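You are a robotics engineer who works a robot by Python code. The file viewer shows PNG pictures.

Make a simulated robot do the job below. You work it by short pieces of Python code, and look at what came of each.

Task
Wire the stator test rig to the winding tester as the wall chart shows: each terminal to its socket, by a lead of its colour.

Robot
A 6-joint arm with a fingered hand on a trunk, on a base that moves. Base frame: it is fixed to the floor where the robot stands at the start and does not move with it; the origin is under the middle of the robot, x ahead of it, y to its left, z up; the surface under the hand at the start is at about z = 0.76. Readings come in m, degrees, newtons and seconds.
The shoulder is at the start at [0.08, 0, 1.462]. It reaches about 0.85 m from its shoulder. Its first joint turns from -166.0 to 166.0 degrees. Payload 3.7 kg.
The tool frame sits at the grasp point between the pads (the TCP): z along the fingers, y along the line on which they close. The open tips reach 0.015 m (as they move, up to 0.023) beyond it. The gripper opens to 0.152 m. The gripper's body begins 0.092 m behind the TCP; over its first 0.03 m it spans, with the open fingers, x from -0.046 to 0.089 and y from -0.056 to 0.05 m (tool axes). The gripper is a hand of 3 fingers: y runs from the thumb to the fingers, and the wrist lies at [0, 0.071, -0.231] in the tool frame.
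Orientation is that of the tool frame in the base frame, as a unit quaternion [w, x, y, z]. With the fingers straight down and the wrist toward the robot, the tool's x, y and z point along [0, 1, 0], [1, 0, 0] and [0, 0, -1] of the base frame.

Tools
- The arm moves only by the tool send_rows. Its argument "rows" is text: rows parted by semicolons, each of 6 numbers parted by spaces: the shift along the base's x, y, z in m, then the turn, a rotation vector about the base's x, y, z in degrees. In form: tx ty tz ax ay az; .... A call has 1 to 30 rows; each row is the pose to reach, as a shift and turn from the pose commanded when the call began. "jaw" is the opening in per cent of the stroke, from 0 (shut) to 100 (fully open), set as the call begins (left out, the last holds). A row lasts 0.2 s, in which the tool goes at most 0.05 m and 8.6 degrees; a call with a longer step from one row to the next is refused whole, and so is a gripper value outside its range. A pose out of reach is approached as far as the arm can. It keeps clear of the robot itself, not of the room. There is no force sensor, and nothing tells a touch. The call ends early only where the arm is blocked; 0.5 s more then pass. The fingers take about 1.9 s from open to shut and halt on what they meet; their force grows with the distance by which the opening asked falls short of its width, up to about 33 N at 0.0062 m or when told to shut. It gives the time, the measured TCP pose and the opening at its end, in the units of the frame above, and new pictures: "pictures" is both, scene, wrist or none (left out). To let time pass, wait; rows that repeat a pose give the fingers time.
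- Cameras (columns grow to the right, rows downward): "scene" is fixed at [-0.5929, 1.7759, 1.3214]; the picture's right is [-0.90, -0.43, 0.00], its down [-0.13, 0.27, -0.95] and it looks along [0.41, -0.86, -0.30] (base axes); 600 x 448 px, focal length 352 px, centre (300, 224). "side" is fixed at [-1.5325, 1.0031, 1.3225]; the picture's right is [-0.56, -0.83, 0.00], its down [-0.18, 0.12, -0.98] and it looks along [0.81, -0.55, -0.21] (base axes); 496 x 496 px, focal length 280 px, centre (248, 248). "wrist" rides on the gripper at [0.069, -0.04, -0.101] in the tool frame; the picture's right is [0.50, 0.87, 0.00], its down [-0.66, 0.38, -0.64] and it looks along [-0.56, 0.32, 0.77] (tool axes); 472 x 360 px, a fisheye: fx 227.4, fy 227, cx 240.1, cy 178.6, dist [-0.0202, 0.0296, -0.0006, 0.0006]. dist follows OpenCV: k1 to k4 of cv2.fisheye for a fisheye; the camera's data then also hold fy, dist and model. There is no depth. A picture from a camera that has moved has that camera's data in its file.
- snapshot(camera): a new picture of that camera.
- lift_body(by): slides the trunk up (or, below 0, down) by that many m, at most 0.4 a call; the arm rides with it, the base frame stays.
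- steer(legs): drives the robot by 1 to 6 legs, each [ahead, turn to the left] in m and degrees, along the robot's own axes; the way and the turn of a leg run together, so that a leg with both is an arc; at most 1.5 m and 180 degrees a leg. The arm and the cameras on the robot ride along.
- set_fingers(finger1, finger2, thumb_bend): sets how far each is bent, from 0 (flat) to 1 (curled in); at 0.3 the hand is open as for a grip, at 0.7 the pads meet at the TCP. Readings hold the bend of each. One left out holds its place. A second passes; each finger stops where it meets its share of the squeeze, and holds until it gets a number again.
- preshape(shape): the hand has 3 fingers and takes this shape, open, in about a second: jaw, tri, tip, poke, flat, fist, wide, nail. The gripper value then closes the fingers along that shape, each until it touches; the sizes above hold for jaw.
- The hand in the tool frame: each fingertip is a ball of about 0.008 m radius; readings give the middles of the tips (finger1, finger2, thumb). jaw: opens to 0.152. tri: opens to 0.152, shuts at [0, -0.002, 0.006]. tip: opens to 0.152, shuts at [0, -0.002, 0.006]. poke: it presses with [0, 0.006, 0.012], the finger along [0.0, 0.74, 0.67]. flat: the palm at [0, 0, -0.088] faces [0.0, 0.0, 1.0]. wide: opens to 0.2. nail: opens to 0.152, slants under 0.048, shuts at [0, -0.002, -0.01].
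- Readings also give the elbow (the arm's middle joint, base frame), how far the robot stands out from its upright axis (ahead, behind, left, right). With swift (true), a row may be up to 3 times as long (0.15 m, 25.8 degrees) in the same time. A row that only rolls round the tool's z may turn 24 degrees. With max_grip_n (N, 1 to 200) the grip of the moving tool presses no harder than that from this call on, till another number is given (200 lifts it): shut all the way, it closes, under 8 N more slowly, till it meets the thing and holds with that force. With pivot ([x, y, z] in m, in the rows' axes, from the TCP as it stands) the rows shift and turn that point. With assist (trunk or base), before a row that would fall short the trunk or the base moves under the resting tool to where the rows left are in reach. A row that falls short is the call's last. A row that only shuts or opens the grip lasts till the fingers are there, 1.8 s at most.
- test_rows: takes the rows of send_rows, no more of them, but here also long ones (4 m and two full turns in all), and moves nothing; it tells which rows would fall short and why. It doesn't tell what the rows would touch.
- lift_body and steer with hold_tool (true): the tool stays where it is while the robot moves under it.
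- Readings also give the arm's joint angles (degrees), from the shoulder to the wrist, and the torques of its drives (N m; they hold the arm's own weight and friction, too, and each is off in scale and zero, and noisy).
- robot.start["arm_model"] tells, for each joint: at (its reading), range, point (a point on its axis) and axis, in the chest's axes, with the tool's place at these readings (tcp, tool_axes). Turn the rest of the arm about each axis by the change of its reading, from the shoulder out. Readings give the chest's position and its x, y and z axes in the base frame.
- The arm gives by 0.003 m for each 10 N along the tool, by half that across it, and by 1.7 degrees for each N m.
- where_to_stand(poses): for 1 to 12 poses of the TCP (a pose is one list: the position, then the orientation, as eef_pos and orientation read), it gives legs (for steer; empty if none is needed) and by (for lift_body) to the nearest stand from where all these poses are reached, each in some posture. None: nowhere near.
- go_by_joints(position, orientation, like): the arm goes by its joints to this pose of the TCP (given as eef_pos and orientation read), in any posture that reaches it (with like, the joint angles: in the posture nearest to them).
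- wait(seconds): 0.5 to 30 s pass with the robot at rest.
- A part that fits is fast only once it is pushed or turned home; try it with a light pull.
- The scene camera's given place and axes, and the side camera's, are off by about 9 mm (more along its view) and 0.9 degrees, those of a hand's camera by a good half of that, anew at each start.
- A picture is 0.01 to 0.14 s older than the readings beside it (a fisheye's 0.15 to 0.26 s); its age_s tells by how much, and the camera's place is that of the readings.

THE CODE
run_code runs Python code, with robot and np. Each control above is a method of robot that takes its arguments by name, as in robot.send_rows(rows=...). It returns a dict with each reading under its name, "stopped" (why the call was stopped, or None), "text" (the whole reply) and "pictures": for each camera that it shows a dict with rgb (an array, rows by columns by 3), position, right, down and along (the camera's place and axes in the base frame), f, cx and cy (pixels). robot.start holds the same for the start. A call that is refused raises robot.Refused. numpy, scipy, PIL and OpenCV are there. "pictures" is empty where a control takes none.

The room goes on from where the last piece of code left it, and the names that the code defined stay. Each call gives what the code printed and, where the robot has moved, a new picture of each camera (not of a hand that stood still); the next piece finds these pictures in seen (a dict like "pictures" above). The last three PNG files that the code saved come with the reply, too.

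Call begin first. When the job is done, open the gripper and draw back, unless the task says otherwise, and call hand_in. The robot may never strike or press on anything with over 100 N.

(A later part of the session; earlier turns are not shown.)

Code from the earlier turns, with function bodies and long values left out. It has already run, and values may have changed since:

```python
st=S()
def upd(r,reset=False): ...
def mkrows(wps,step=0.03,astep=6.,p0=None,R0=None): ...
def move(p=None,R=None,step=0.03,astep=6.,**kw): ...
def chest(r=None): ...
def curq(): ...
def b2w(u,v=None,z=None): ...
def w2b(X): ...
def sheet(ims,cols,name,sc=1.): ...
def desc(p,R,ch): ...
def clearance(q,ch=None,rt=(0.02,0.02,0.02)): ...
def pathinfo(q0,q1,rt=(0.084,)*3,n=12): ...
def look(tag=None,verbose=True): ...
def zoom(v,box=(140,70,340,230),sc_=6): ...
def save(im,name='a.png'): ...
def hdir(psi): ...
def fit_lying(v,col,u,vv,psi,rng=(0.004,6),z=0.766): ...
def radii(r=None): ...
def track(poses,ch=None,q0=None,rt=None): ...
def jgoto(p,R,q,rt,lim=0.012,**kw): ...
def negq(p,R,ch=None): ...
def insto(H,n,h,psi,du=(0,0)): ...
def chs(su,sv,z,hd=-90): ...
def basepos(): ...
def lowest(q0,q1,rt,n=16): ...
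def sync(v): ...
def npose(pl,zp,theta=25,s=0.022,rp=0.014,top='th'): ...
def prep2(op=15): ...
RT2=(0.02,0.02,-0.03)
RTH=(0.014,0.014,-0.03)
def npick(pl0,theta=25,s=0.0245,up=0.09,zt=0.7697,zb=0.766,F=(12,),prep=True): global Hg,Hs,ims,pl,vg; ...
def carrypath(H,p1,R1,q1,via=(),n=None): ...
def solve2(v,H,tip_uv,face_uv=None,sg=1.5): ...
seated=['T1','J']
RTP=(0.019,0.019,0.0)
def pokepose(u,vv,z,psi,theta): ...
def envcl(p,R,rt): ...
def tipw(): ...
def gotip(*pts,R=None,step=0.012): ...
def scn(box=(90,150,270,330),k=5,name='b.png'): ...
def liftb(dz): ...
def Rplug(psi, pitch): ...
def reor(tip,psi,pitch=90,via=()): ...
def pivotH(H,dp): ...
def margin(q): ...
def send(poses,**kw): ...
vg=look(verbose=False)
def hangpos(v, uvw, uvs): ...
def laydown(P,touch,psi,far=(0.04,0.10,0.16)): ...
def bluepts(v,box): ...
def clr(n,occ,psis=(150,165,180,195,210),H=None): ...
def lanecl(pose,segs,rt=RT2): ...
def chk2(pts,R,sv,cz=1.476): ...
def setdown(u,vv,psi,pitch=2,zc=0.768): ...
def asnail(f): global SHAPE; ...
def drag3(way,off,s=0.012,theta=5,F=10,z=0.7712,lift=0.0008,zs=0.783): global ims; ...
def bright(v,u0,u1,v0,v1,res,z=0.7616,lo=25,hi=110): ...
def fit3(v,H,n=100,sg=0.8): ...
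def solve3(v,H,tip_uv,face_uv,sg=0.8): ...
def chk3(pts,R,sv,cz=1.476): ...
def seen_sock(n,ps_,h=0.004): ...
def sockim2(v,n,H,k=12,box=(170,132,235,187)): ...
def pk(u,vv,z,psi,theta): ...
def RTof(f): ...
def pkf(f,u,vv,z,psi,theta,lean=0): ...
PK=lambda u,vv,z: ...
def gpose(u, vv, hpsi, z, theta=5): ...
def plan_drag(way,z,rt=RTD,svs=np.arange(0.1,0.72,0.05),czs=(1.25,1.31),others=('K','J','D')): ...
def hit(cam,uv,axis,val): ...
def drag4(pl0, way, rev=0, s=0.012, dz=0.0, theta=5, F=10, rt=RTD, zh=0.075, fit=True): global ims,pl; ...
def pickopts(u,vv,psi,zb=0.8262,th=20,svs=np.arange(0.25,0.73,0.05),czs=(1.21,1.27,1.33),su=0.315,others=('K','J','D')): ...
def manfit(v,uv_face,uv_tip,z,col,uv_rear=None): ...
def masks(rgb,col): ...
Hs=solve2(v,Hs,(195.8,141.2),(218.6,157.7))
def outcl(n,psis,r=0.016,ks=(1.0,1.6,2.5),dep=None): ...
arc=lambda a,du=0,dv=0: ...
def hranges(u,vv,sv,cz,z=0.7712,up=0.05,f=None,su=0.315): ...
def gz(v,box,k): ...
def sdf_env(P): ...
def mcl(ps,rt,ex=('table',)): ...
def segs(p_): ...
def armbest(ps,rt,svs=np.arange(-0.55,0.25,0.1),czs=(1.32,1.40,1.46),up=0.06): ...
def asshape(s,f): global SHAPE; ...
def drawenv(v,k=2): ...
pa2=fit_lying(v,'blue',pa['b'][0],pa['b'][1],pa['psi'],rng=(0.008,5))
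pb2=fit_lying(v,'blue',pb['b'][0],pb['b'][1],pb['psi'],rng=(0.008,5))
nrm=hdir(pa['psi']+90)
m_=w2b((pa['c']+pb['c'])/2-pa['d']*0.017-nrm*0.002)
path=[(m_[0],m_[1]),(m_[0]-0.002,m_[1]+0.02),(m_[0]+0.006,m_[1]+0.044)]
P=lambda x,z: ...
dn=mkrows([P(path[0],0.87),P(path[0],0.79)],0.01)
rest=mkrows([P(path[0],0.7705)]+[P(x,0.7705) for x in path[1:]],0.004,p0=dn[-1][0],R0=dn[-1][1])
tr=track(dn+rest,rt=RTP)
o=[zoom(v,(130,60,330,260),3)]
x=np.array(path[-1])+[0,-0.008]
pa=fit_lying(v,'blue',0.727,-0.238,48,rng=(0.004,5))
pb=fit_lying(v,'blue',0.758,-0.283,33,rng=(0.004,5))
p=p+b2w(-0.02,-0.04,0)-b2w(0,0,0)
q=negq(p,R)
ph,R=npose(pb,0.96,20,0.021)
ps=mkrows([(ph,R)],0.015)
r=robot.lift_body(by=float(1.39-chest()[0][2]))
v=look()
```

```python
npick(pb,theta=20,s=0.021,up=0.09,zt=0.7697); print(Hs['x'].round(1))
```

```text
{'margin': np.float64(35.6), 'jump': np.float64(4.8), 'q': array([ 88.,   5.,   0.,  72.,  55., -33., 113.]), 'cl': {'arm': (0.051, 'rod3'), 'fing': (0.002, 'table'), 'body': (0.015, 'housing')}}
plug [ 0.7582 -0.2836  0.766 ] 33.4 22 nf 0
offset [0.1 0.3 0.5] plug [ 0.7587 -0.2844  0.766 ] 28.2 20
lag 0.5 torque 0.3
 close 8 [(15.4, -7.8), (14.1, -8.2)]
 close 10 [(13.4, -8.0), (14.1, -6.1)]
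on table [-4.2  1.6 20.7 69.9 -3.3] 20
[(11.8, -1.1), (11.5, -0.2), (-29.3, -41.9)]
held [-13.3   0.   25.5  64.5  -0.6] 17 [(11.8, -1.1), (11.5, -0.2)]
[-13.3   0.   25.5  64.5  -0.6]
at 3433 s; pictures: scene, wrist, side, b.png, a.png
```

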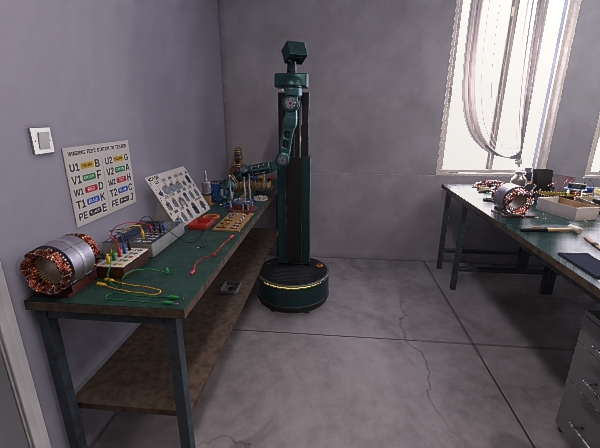

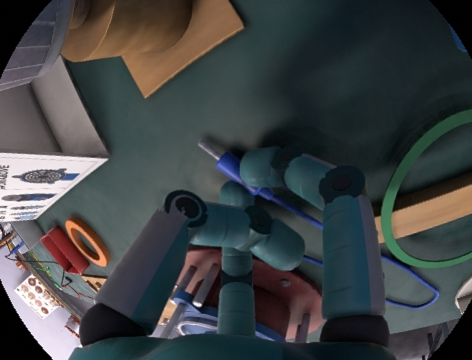

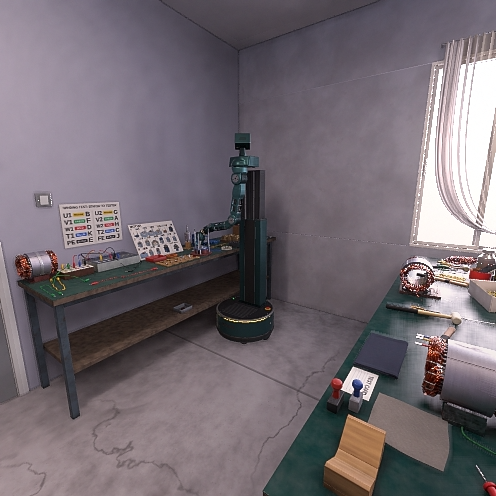

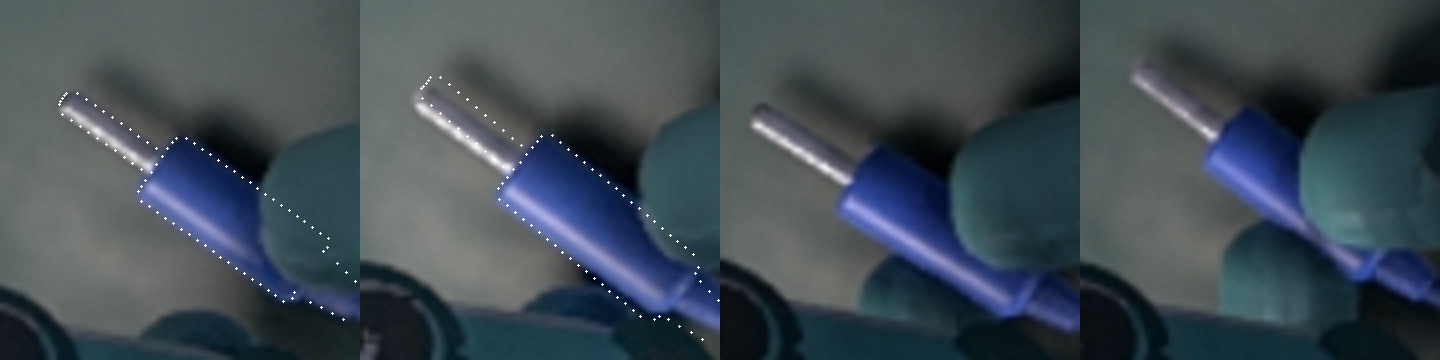

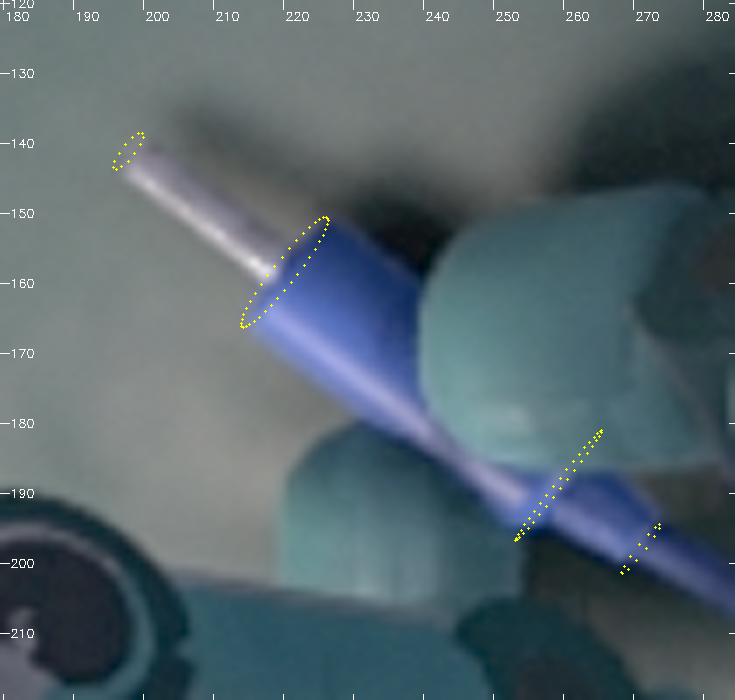

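```python
Hs=solve2(vg,Hs,(198.7,142.3),(220.8,158.9))
gotip(tipw()+[0,0,0.06],tipw()+[-0.015,-0.02,0.13],step=0.008); liftb(1.476-chest()[0][2])
gotip((0.72,-0.31,1.04),step=0.01)
v=look(); save(zoom(v,(0,0,472,360),2),'a.png')
for psi,pit in ((30,0),(0,-15),(-20,-20),(-40,-20),(-60,-20),(-80,-20),(60,-20),(90,-20)):
    R=Rplug(psi,pit); o=[]
    for dv in (-0.25,-0.1,0.05,0.2,0.3):
        zs=[z for z in np.arange(1.2,1.5,0.02) if (lambda q:q is not None and margin(q)>3)(negq(b2w(0.76,dv,z)-R@Hs['tip'],R,chs(0.315,0,1.476,90)))]
        o.append(round(max(zs),2) if zs else None)
    print(psi,pit,[None if x is None else float(x) for x in o])
```

```text
held [-13.3  -0.   25.1  63.8  -1.4]
[ 0.762 -0.294  0.894] [ 90.  -1.   0. 110.  29. -56. 147.] [(11.8, -1.1), (11.5, -0.2)]
chest 1.477 [ 0.761 -0.293  0.98 ] [(11.8, -1.1), (11.5, -0.2)]
[ 0.72 -0.31  1.04] [ 94.  -5.   0. 127.  30. -69. 151.] [(11.8, -1.1), (11.5, -0.2)]
loc n=0  true-cmd mm [2.5 0.  1. ] deg [ 0.09 -0.07  0.01] true-read [0. 0. 0.]
30 0 [None, 1.3, 1.24, None, None]
0 -15 [None, 1.2, None, 1.5, 1.38]
-20 -20 [1.22, 1.22, 1.5, 1.4, 1.5]
-40 -20 [1.26, 1.5, 1.38, 1.5, 1.5]
-60 -20 [1.34, 1.38, 1.5, 1.5, None]
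-80 -20 [1.48, 1.5, 1.5, None, None]
60 -20 [None, None, 1.4, 1.36, 1.36]
90 -20 [None, None, 1.5, 1.5, 1.5]
at 3442 s; pictures: scene, wrist, side, a.png
```

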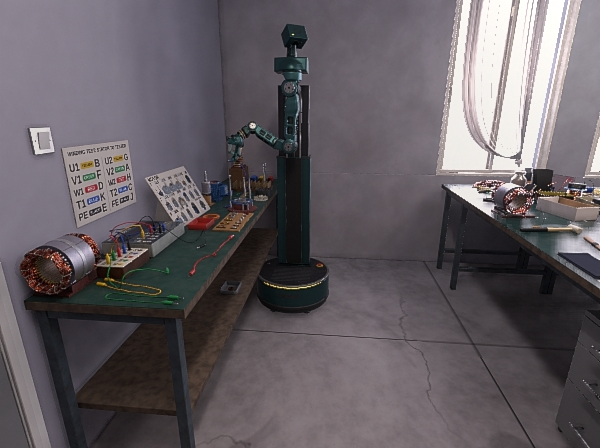

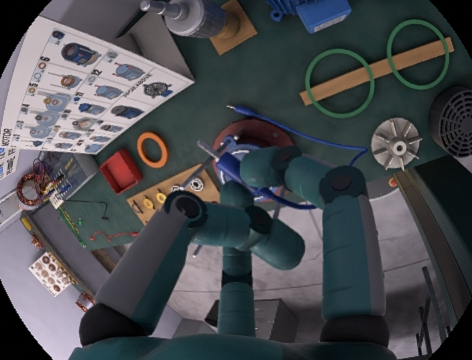

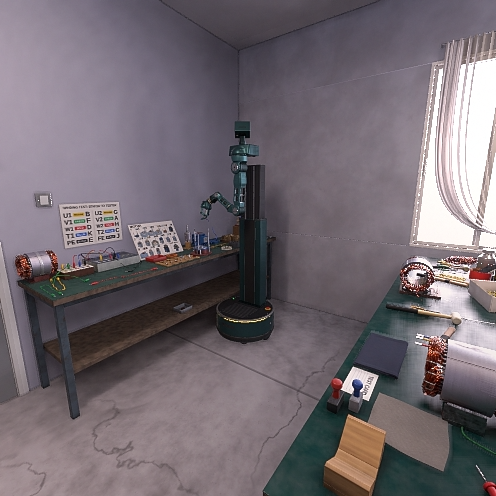

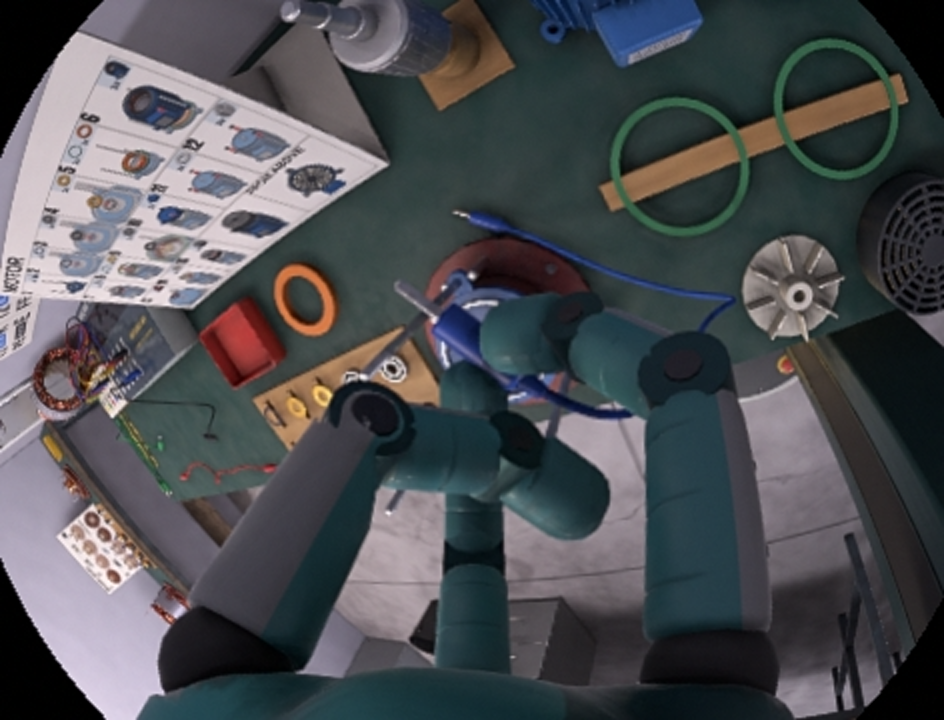

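```python
def tryreor(tip,psi,pitch,via=(),then=()):
    R=Rplug(psi,pitch); p=b2w(*tip)-R@Hs['tip']; q=negq(p,R)
    if q is None: return 'no ik'
    ps=carrypath(Hs,p,R,q,via)
    if then: ps=ps+mkrows([(b2w(*x)-R@Hs['tip'],R) for x in then],0.015,p0=p,R0=R)
    return track(ps,rt=RTH)
for psi,pit in ((70,-10),(80,-15),(90,-15),(90,-20),(100,-20)):
    print(psi,pit,tryreor((0.72,-0.27,1.12),psi,pit),tryreor((0.72,-0.27,1.12),psi,pit,then=[(0.73,-0.24,1.25),(0.75,-0.22,1.36)]))
```

```text
70 -10 {'margin': np.float64(20.5), 'jump': np.float64(4.9), 'q': array([108.,  10.,   0., 115.,  76., -94., 122.]), 'cl': {'arm': (0.217, 'rod3'), 'fing': (0.122, 'rod3'), 'body': (0.183, 'rod3')}} {'margin': np.float64(5.3), 'jump': np.float64(4.9), 'q': array([  98.,   44.,    0.,  125.,   73., -101.,  167.]), 'cl': {'arm': (0.207, 'rod3'), 'fing': (0.122, 'rod3'), 'body': (0.183, 'rod3')}}
80 -15 {'margin': np.float64(14.8), 'jump': np.float64(5.0), 'q': array([ 110.,   15.,    0.,  103.,   85., -100.,  114.]), 'cl': {'arm': (0.215, 'rod3'), 'fing': (0.122, 'rod3'), 'body': (0.184, 'rod3')}} {'margin': np.float64(14.8), 'jump': np.float64(5.0), 'q': array([101.,  43.,   0., 116.,  85., -98., 157.]), 'cl': {'arm': (0.212, 'rod3'), 'fing': (0.122, 'rod3'), 'body': (0.175, 'wall')}}
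90 -15 {'margin': np.float64(7.0), 'jump': np.float64(5.2), 'q': array([ 109.,   21.,    0.,   93.,   88., -108.,  110.]), 'cl': {'arm': (0.211, 'rod3'), 'fing': (0.122, 'rod3'), 'body': (0.184, 'rod3')}} {'margin': np.float64(7.0), 'jump': np.float64(5.2), 'q': array([ 101.,   47.,    0.,  105.,   93., -102.,  150.]), 'cl': {'arm': (0.211, 'rod3'), 'fing': (0.122, 'rod3'), 'body': (0.16, 'wall')}}
90 -20 {'margin': np.float64(7.6), 'jump': np.float64(4.9), 'q': array([ 110.,   21.,    0.,   89.,   92., -107.,  107.]), 'cl': {'arm': (0.212, 'rod3'), 'fing': (0.121, 'rod3'), 'body': (0.183, 'rod3')}} {'margin': np.float64(7.6), 'jump': np.float64(4.9), 'q': array([102.,  44.,   0., 105.,  96., -98., 147.]), 'cl': {'arm': (0.211, 'wall'), 'fing': (0.121, 'rod3'), 'body': (0.16, 'wall')}}
100 -20 no ik no ik
at 3442 s; pictures: none, as the robot has not moved
```

```python
reor((0.72,-0.28,1.12),80,-15); v=look(verbose=False); a=zoom(v,(0,0,472,360),1.6)
gotip((0.73,-0.245,1.19),step=0.007); v=look(verbose=False); b=zoom(v,(0,0,472,360),1.6)
sheet([a,b],2,'a.png')
def sidez(box=(150,170,270,280),k=7,name='b.png'): save(zoom(robot.snapshot(camera='side')['pictures']['side'],box,k),name)
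sidez()
```

```text
[ 0.72 -0.28  1.12] [ 111.   15.    0.  102.   86. -101.  114.] [(11.8, -1.1), (11.5, -0.2)]
[ 0.73  -0.245  1.19 ] [106.  20.   0. 111.  85. -98. 128.] [(11.8, -1.1), (11.5, -0.2)]
at 3449 s; pictures: scene, wrist, side, a.png, b.png
```

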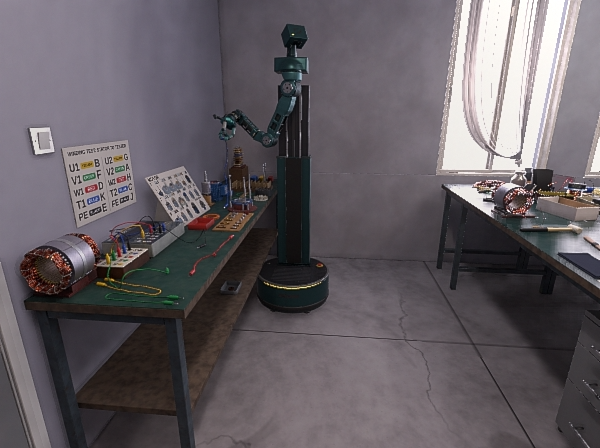

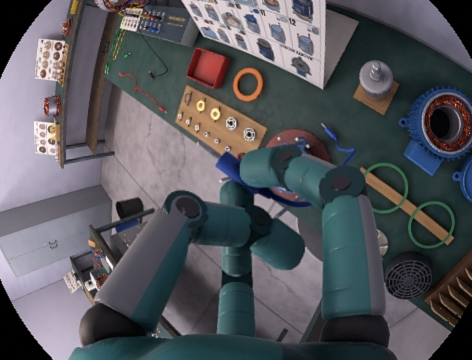

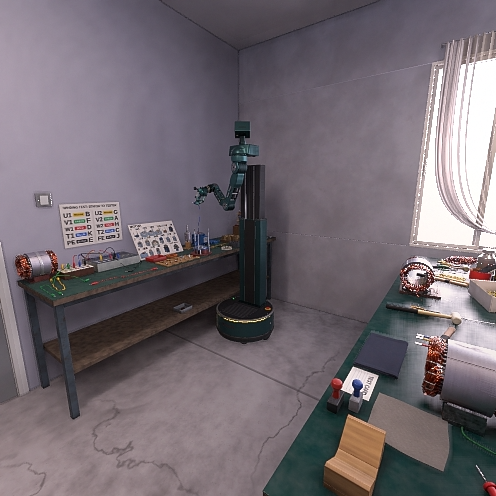

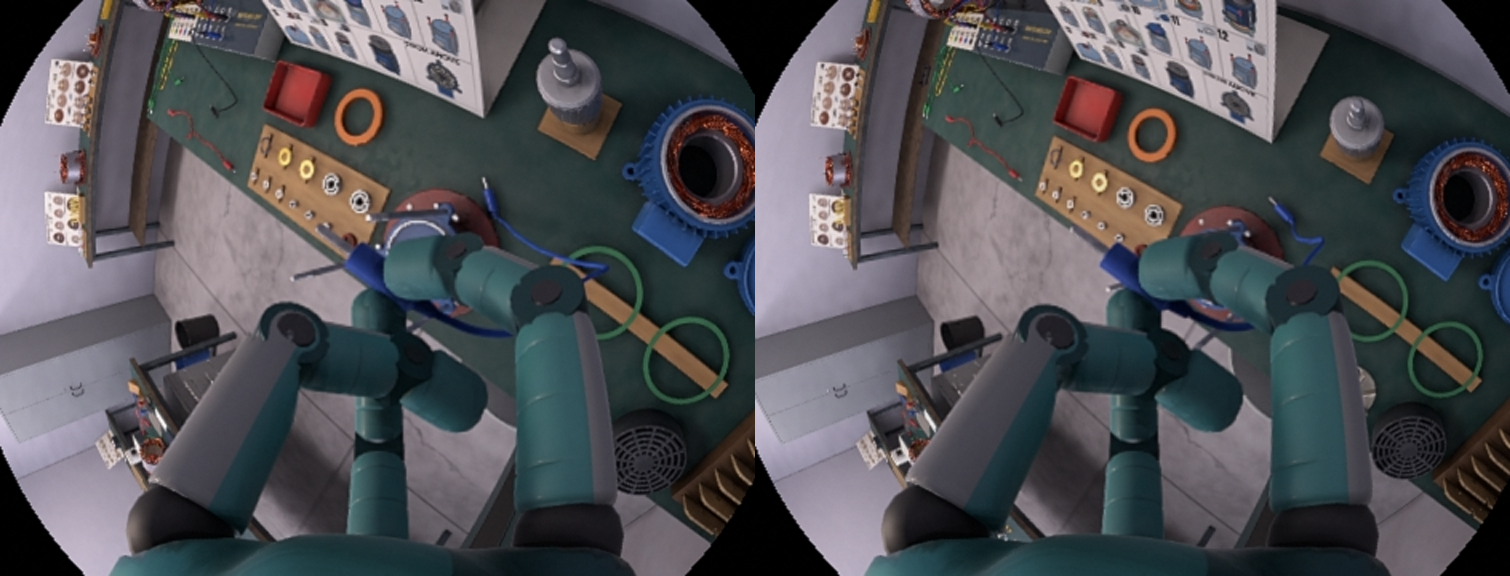

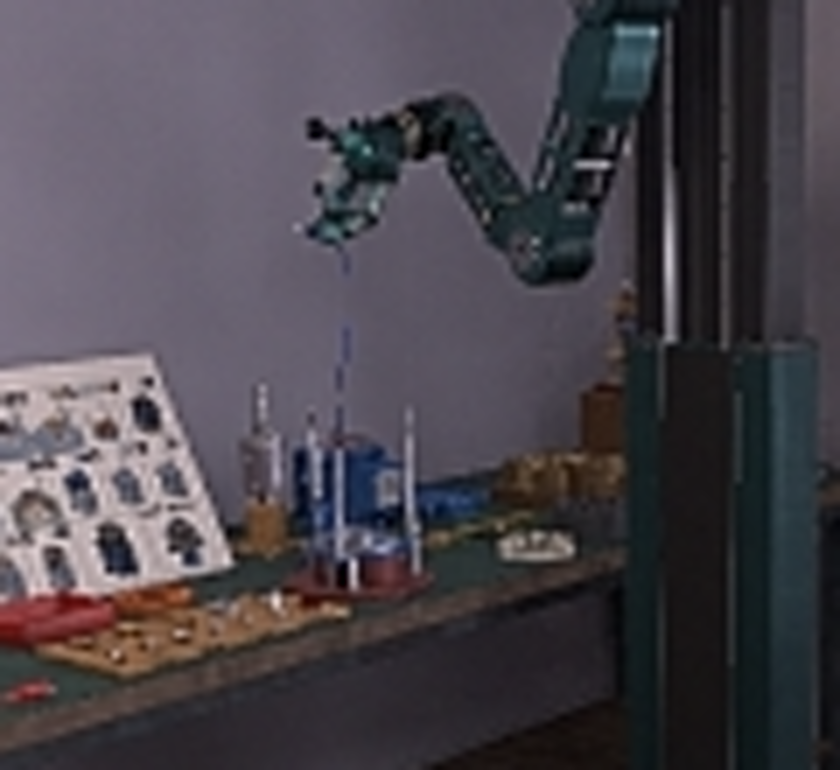

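```python
gotip((0.745,-0.205,1.25),(0.755,-0.195,1.30),step=0.006); st.r=robot.wait(seconds=0.5)
gotip((0.765,-0.19,1.37),step=0.008); st.r=robot.wait(seconds=2)
v=look(); sync(v); save(gz(v,(250,70,400,220),6),'a.png'); s2=robot.snapshot(camera='scene')['pictures']['scene']; sd=robot.snapshot(camera='side')['pictures']['side']
sheet([gz(s2,(190,120,270,220),8),gz(sd,(160,170,240,270),8)],2,'b.png')
```

```text
[ 0.755 -0.195  1.3  ] [ 97.  35.   0. 115.  81. -95. 147.] [(11.8, -1.1), (11.5, -0.2)]
[ 0.765 -0.19   1.37 ] [ 97.  46.   0. 114.  81. -96. 157.] [(11.8, -1.1), (11.5, -0.2)]
loc n=4 med px 0.04 true-cmd mm [-0.1 -0.9  1.3] deg [-0.02  0.05 -0.23] true-read [ 0.2 -0.2 -0.3]
at 3460 s; pictures: scene, wrist, side, a.png, b.png
```

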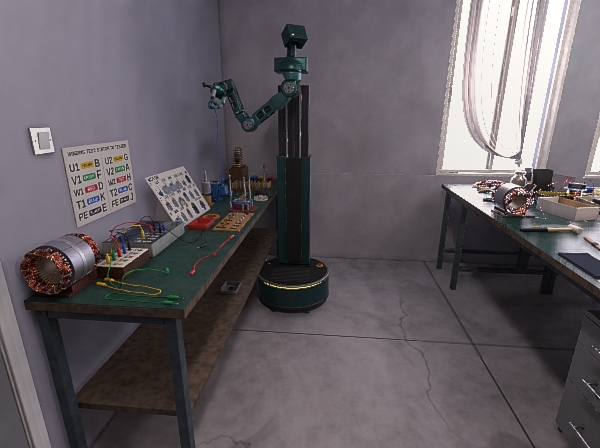

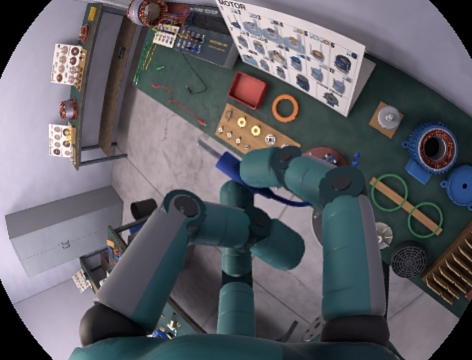

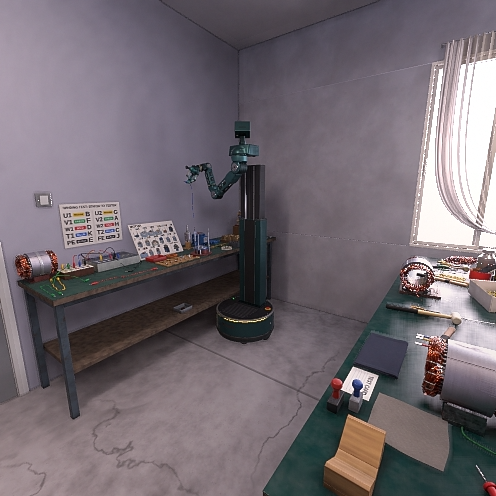

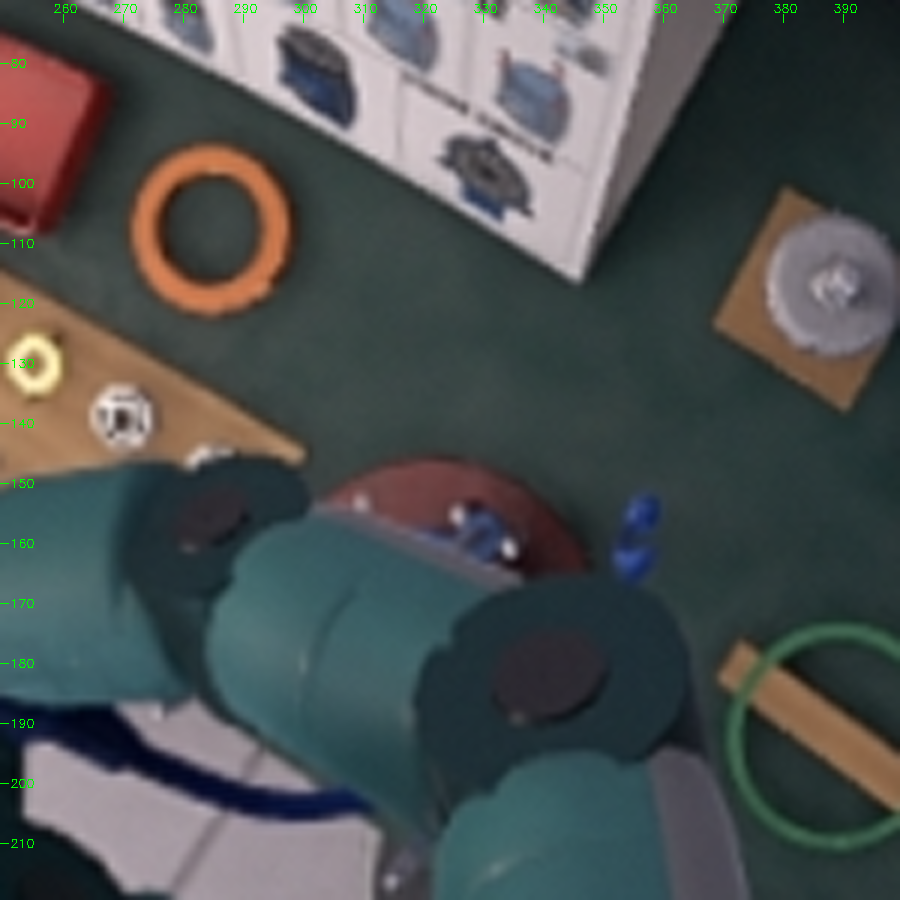

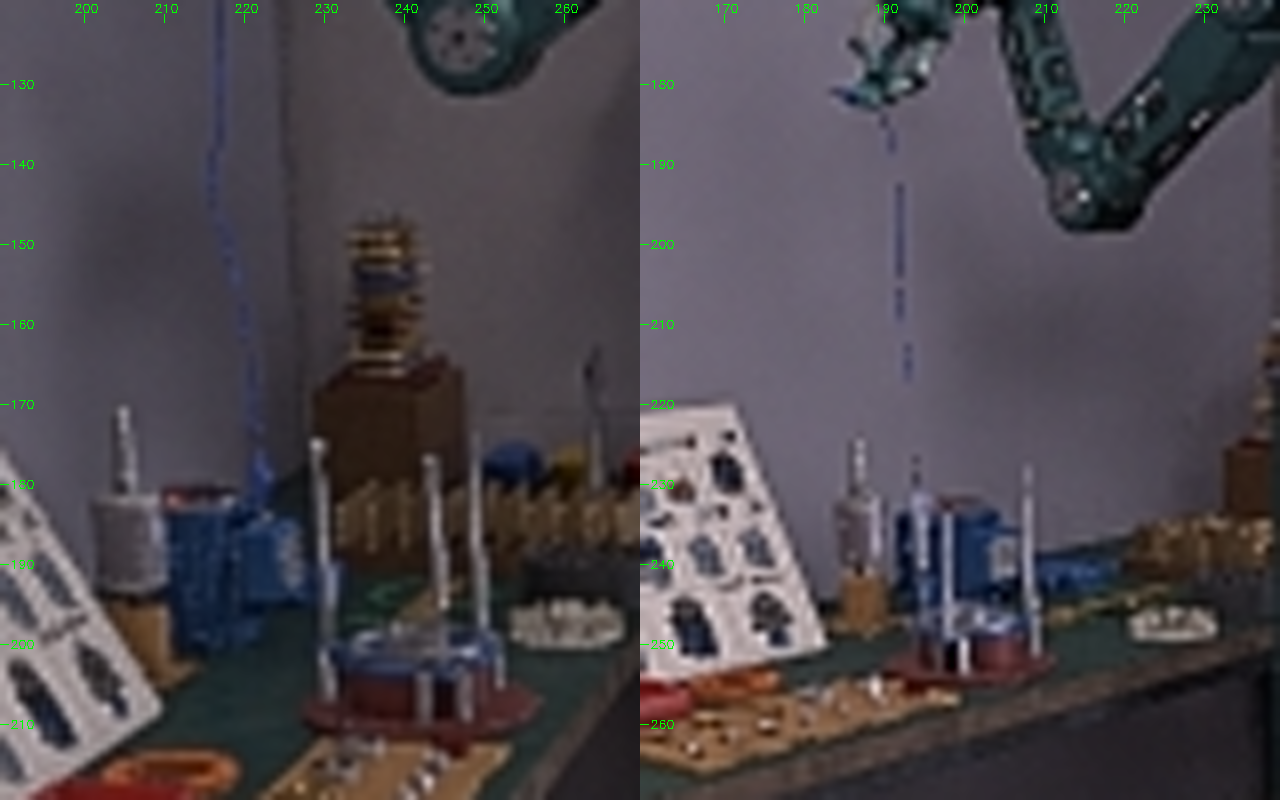

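```python
P=hangpos(v,(356.5,155),(222,181.5))
gotip(tipw()+[0.76-P[0],0,0.01],step=0.004); st.r=robot.wait(seconds=1.5)
r=robot.steer(legs=[[0.25,0]]); upd(r,True); print(r['stopped'],basepos(),tipw().round(3),radii()[:2])
v=look(verbose=False); a=zoom(v,(200,40,420,240),3)
r=robot.steer(legs=[[0.45,0]]); upd(r,True); print(r['stopped'],basepos(),tipw().round(3),radii()[:2])
st.r=robot.wait(seconds=2); v=look(); sync(v); s2=robot.snapshot(camera='scene')['pictures']['scene']
sheet([a,zoom(v,(200,40,420,240),3)],2,'a.png'); save(gz(s2,(100,150,260,310),6),'b.png')
```

```text
face [ 0.743 -0.27   0.919] hang 0.471
[ 0.782 -0.191  1.381] [ 96.  49.   0. 109.  81. -96. 155.] [(11.8, -1.1), (11.5, -0.2)]
None {'u': np.float64(0.318), 'v': np.float64(-0.213), 'hd': 90.9, 'su': np.float64(0.317), 'sv': np.float64(-0.129), 'z': np.float64(1.476)} [0.781 0.063 1.38 ] [(11.8, -1.1), (11.5, -0.2)]
None {'u': np.float64(0.313), 'v': np.float64(0.239), 'hd': 90.5, 'su': np.float64(0.314), 'sv': np.float64(0.322), 'z': np.float64(1.476)} [0.776 0.511 1.381] [(11.8, -1.1), (11.5, -0.2)]
loc n=11 med px 0.03 true-cmd mm [ 0.7 -1.5 -0.8] deg [ 0.01 -0.06  0.04] true-read [-0.2 -1.   0.1]
at 3472 s; pictures: scene, wrist, side, a.png, b.png
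```

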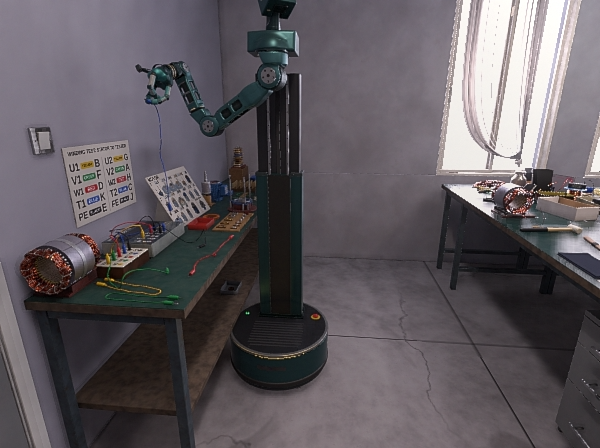

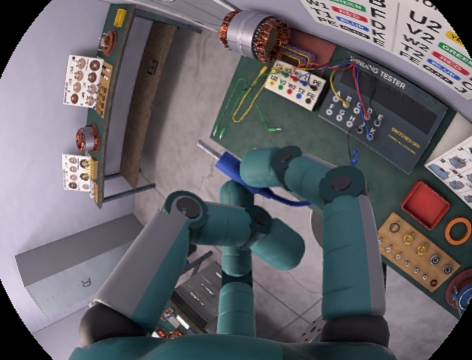

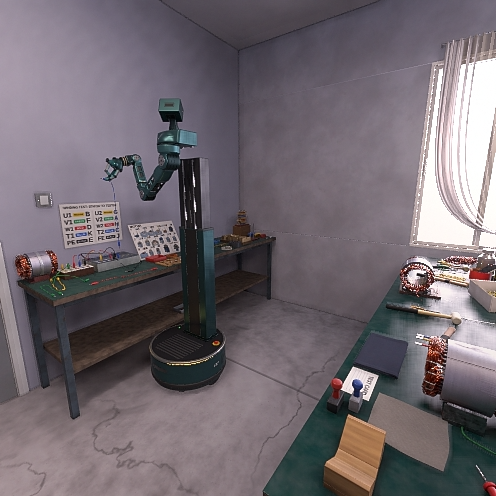

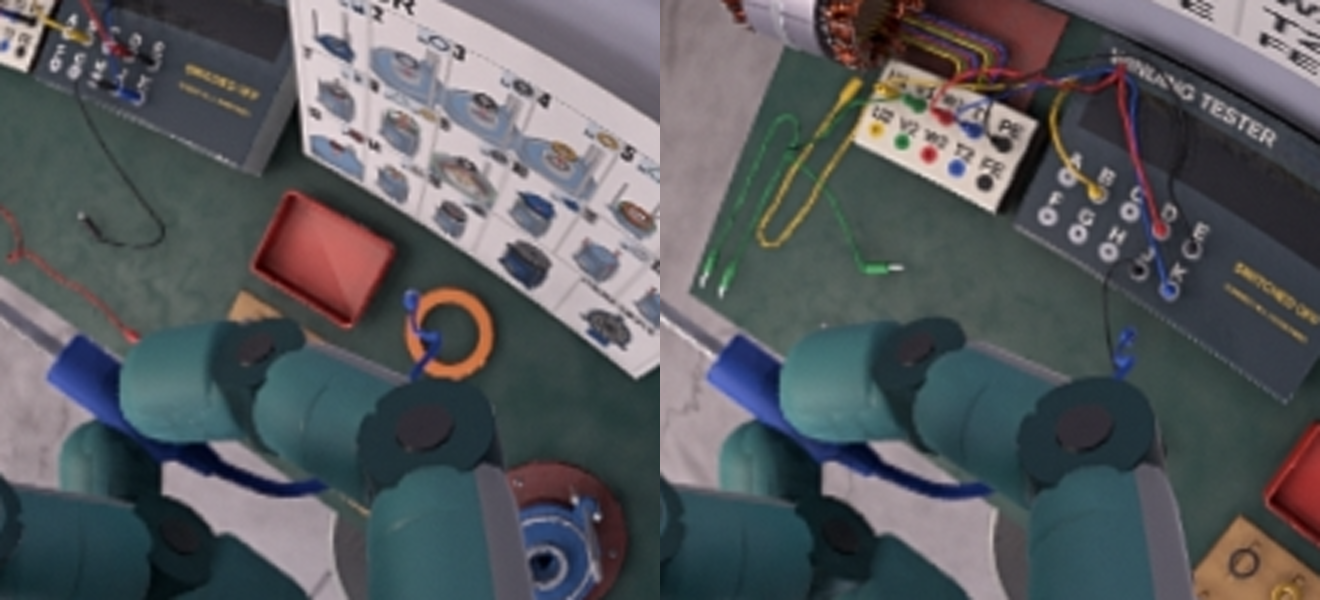

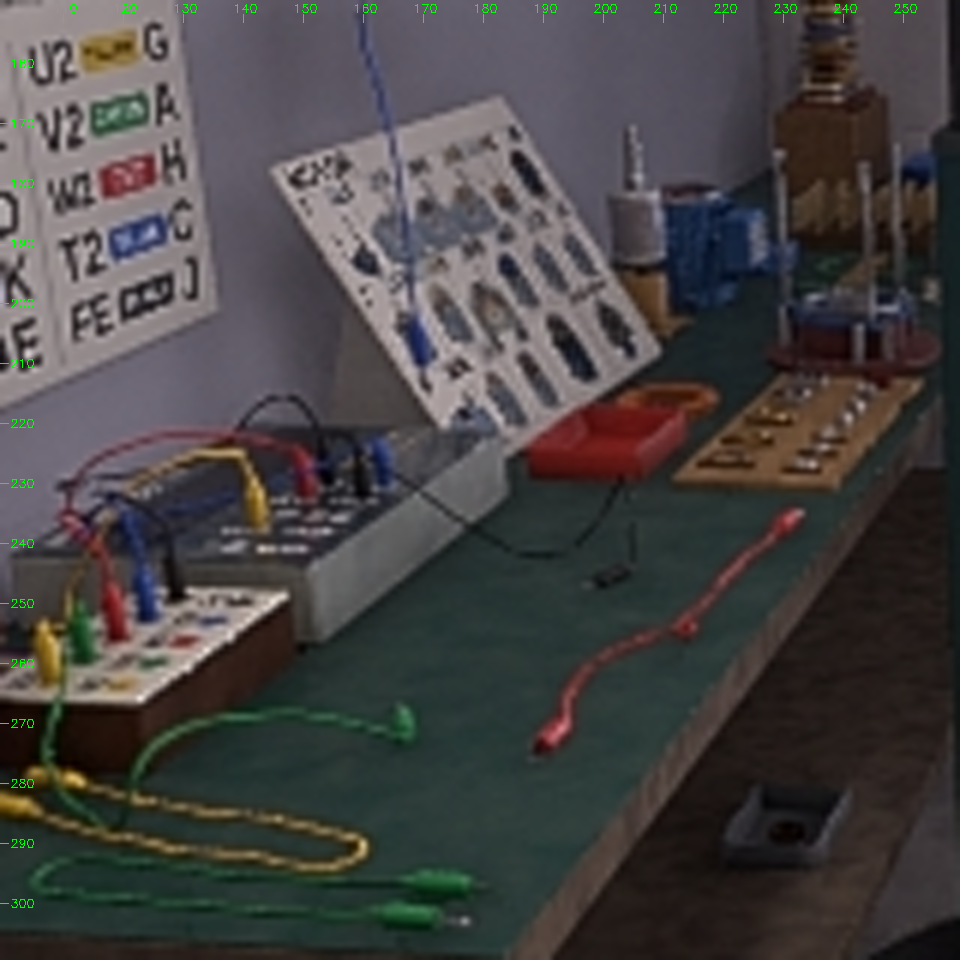

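```python
P=hangpos(v,(355.5,152.5),(169.7,210))
Ht=dict(Hs)
for dp in (0,12):
    H_=pivotH(Hs,dp) if dp else Hs; print(H_['x'].round(1)); clr('C',seated,(160,165,170,175,180,185,190),H_)
print([(x,seen_sock('C',x)) for x in (165,175,185)])
for ps_ in (170,180):
  for sv in (0.4,0.47,0.54,0.6):
    print(ps_,sv,[(lambda q:None if q is None else (round(margin(q)),round(q[6])))(negq(*insto(Hs,'C',h,ps_),chs(0.315,sv,cz,90))) for cz in (1.36,1.42) for h in (0.06,-0.02)])
off=tipw()-P; print('off',off.round(3))
T=np.array([0.645,0.645,0.778])+off
for sv in (0.36,0.42,0.48,0.54):
    b=np.array([0,-1,0.]); print(sv,chk3([T+[0,0,0.08],T,T+b*0.04-[0,0,0.017],T+b*0.1-[0,0,0.048],T+b*0.16-[0,0,0.1]],st.R,sv))
```

```text
face [0.758 0.437 0.921] hang 0.477
[-13.3  -0.   25.1  63.8  -1.4]
C 160 {'J': np.float64(-7.2), 'B': np.float64(-5.8), 'D': np.float64(11.6)} {'rig': 26, 'tester': -8}
C 165 {'J': np.float64(-4.2), 'B': np.float64(-2.9), 'K': np.float64(11.3), 'D': np.float64(9.4)} {'tester': -8}
C 170 {'J': np.float64(-0.3), 'B': np.float64(0.0), 'K': np.float64(8.5), 'D': np.float64(7.1)} {'tester': -8}
C 175 {'J': np.float64(3.3), 'B': np.float64(2.9), 'K': np.float64(7.0), 'D': np.float64(4.8)} {'tester': -8}
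C 180 {'J': np.float64(5.7), 'B': np.float64(5.3), 'K': np.float64(6.7), 'D': np.float64(2.3)} {'tester': -8}
C 185 {'J': np.float64(8.2), 'B': np.float64(7.6), 'K': np.float64(6.1), 'D': np.float64(-0.6)} {'tester': -8}
C 190 {'J': np.float64(4.9), 'B': np.float64(9.8), 'K': np.float64(5.4), 'D': np.float64(-3.5), 'E': np.float64(10.3)} {'tester': -8}
[-12.1  -0.   27.8  51.8  -1.2]
C 160 {'J': np.float64(0.9), 'B': np.float64(-10.0), 'D': np.float64(10.2)} {'tester': 2}
C 165 {'J': np.float64(3.7), 'B': np.float64(-7.4), 'D': np.float64(7.5)} {'tester': 2}
C 170 {'J': np.float64(7.1), 'B': np.float64(-4.6), 'D': np.float64(4.7)} {'tester': 2}
C 175 {'J': np.float64(10.8), 'B': np.float64(-1.8), 'D': np.float64(1.9)} {'tester': 2}
C 180 {'B': np.float64(1.0), 'D': np.float64(-1.0)} {'tester': 2}
C 185 {'J': np.float64(10.0), 'B': np.float64(3.8), 'D': np.float64(-3.8)} {'tester': 2}
C 190 {'J': np.float64(5.7), 'B': np.float64(6.6), 'D': np.float64(-6.7), 'E': np.float64(10.0)} {'tester': 2}
[(165, {'J': -55.3, 'B': 23.8}), (175, {'J': -53.3, 'B': 27.7}), (185, {'J': -49.7, 'B': 30.7})]
170 0.4 [(30, 24), (47, 27), (43, 27), (57, 30)]
170 0.47 [(30, 14), (47, 16), (43, 15), (47, 17)]
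170 0.54 [(31, 3), (36, 3), (36, 3), (36, 3)]
170 0.6 [(26, -6), (26, -7), (26, -7), (26, -9)]
180 0.4 [(31, 10), (48, 11), (44, 11), (53, 12)]
180 0.47 [(31, 0), (42, -1), (42, -1), (42, -1)]
180 0.54 [(30, -11), (31, -13), (31, -13), (31, -15)]
180 0.6 [(21, -20), (21, -23), (21, -22), (21, -27)]
off [0.019 0.073 0.459]
0.36 (8, 2, (0.261, 'wall'), array([ 97.,   5.,   0., 121.,  79., -90., 124.]))
0.42 (8, 3, (0.261, 'wall'), array([108.,   7.,   0., 118.,  86., -99., 122.]))
0.48 (8, 3, (0.261, 'wall'), array([ 118.,   10.,    0.,  113.,   91., -107.,  120.]))
0.54 (1, 3, (0.261, 'wall'), array([ 126.,   15.,    0.,  106.,   95., -114.,  118.]))
at 3472 s; pictures: none, as the robot has not moved
```

```python
gotip(tipw()+[-0.05,0.08,-0.02],step=0.007)
r=robot.steer(legs=[[0.10,0]]); upd(r,True); print(r['stopped'],basepos(),tipw().round(3))
gotip(T+[0,0,0.07],step=0.006); st.r=robot.wait(seconds=3)
v=look(); sync(v); s2=robot.snapshot(camera='scene')['pictures']['scene']
sheet([gz(v,(290,90,420,220),6),gz(s2,(110,180,240,310),6)],2,'a.png')
```

```text
[0.727 0.59  1.36 ] [ 85.  42.   0. 122.  70. -93. 162.] [(11.8, -1.1), (11.5, -0.2)]
None {'u': np.float64(0.315), 'v': np.float64(0.338), 'hd': 90.4, 'su': np.float64(0.314), 'sv': np.float64(0.418), 'z': np.float64(1.477)} [0.726 0.691 1.361]
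[0.664 0.718 1.307] [ 78.  28.   0. 135.  63. -91. 162.] [(11.8, -1.1), (11.5, -0.2)]
loc n=16 med px 0.02 true-cmd mm [-0.3 -1.1  0.2] deg [-0.05  0.01 -0.08] true-read [-0.1 -0.7  0.1]
at 3485 s; pictures: scene, wrist, side, a.png
```

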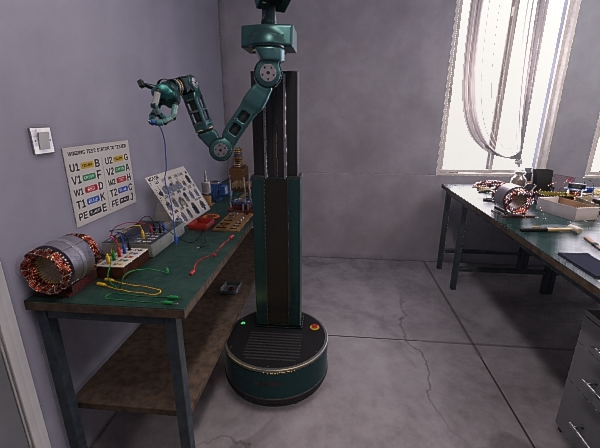

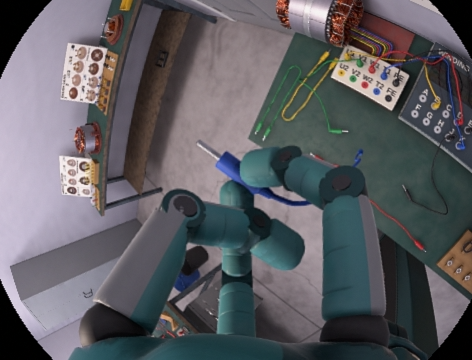

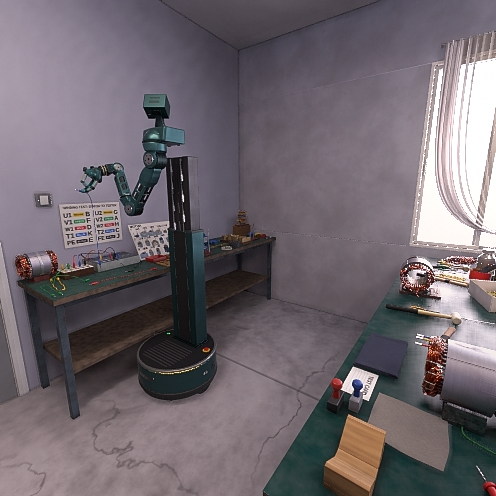

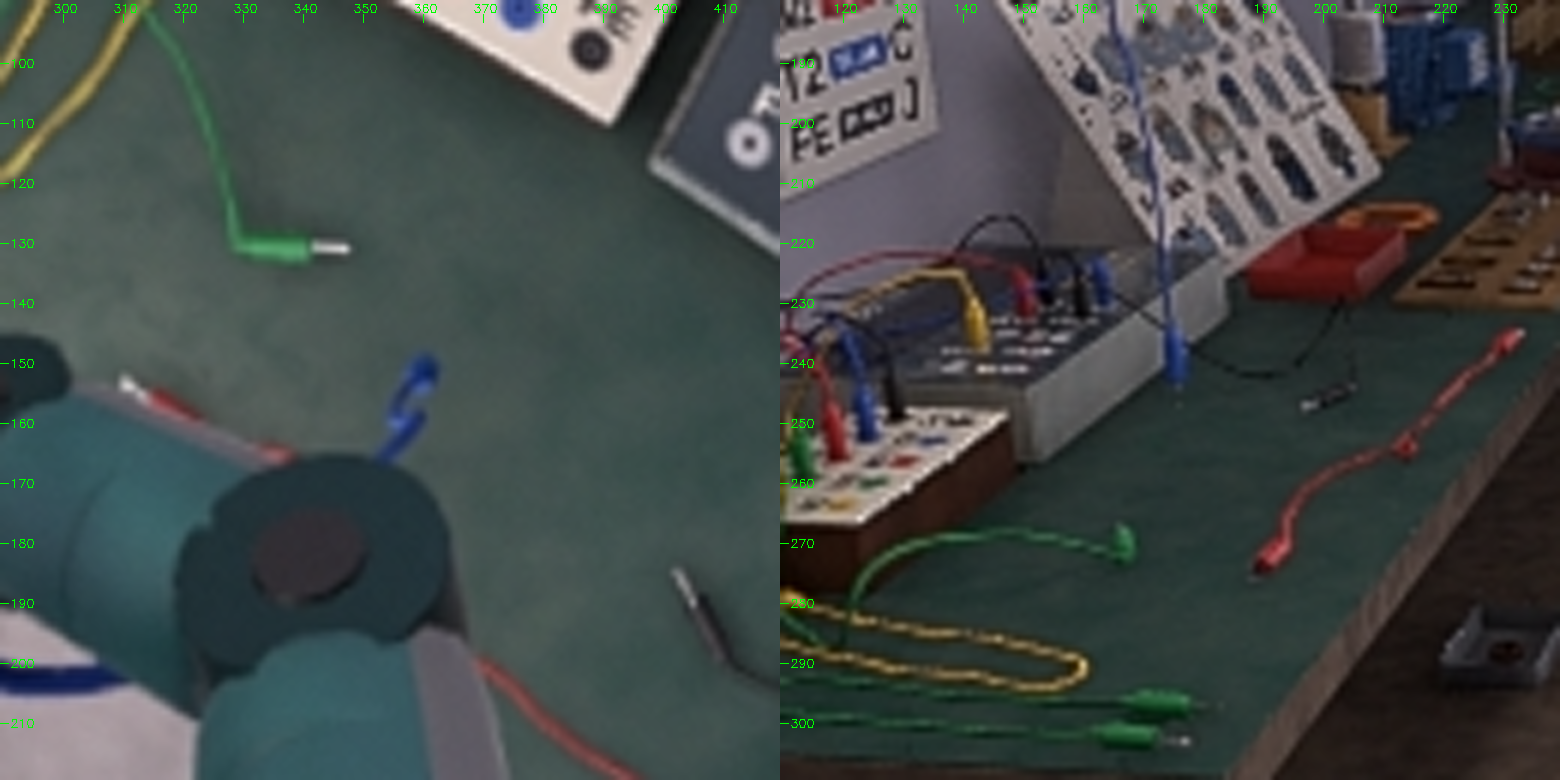

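```python
P=hangpos(v,(359.5,151.5),(175.5,242.8))
laydown(P,(0.645,0.645),85,far=(0.04,0.09,0.13))
v=look(); sync(v); save(zoom(v,(0,0,472,360),2),'a.png'); scn()
```

```text
face [0.651 0.637 0.845] hang 0.481
[0.658 0.725 1.276] [ 76.  22.   0. 134.  62. -88. 157.] [(11.8, -1.1), (11.5, -0.2)]
[0.646 0.595 1.141] [102.   3.   0. 124.  82. -94. 124.] [(11.8, -1.1), (11.5, -0.2)]
loc n=19 med px 0.02 true-cmd mm [ 0.  -0.1  0.3] deg [ 0.06 -0.02  0.09] true-read [-0.2  0.2 -0.8]
at 3495 s; pictures: scene, wrist, side, a.png, b.png
```

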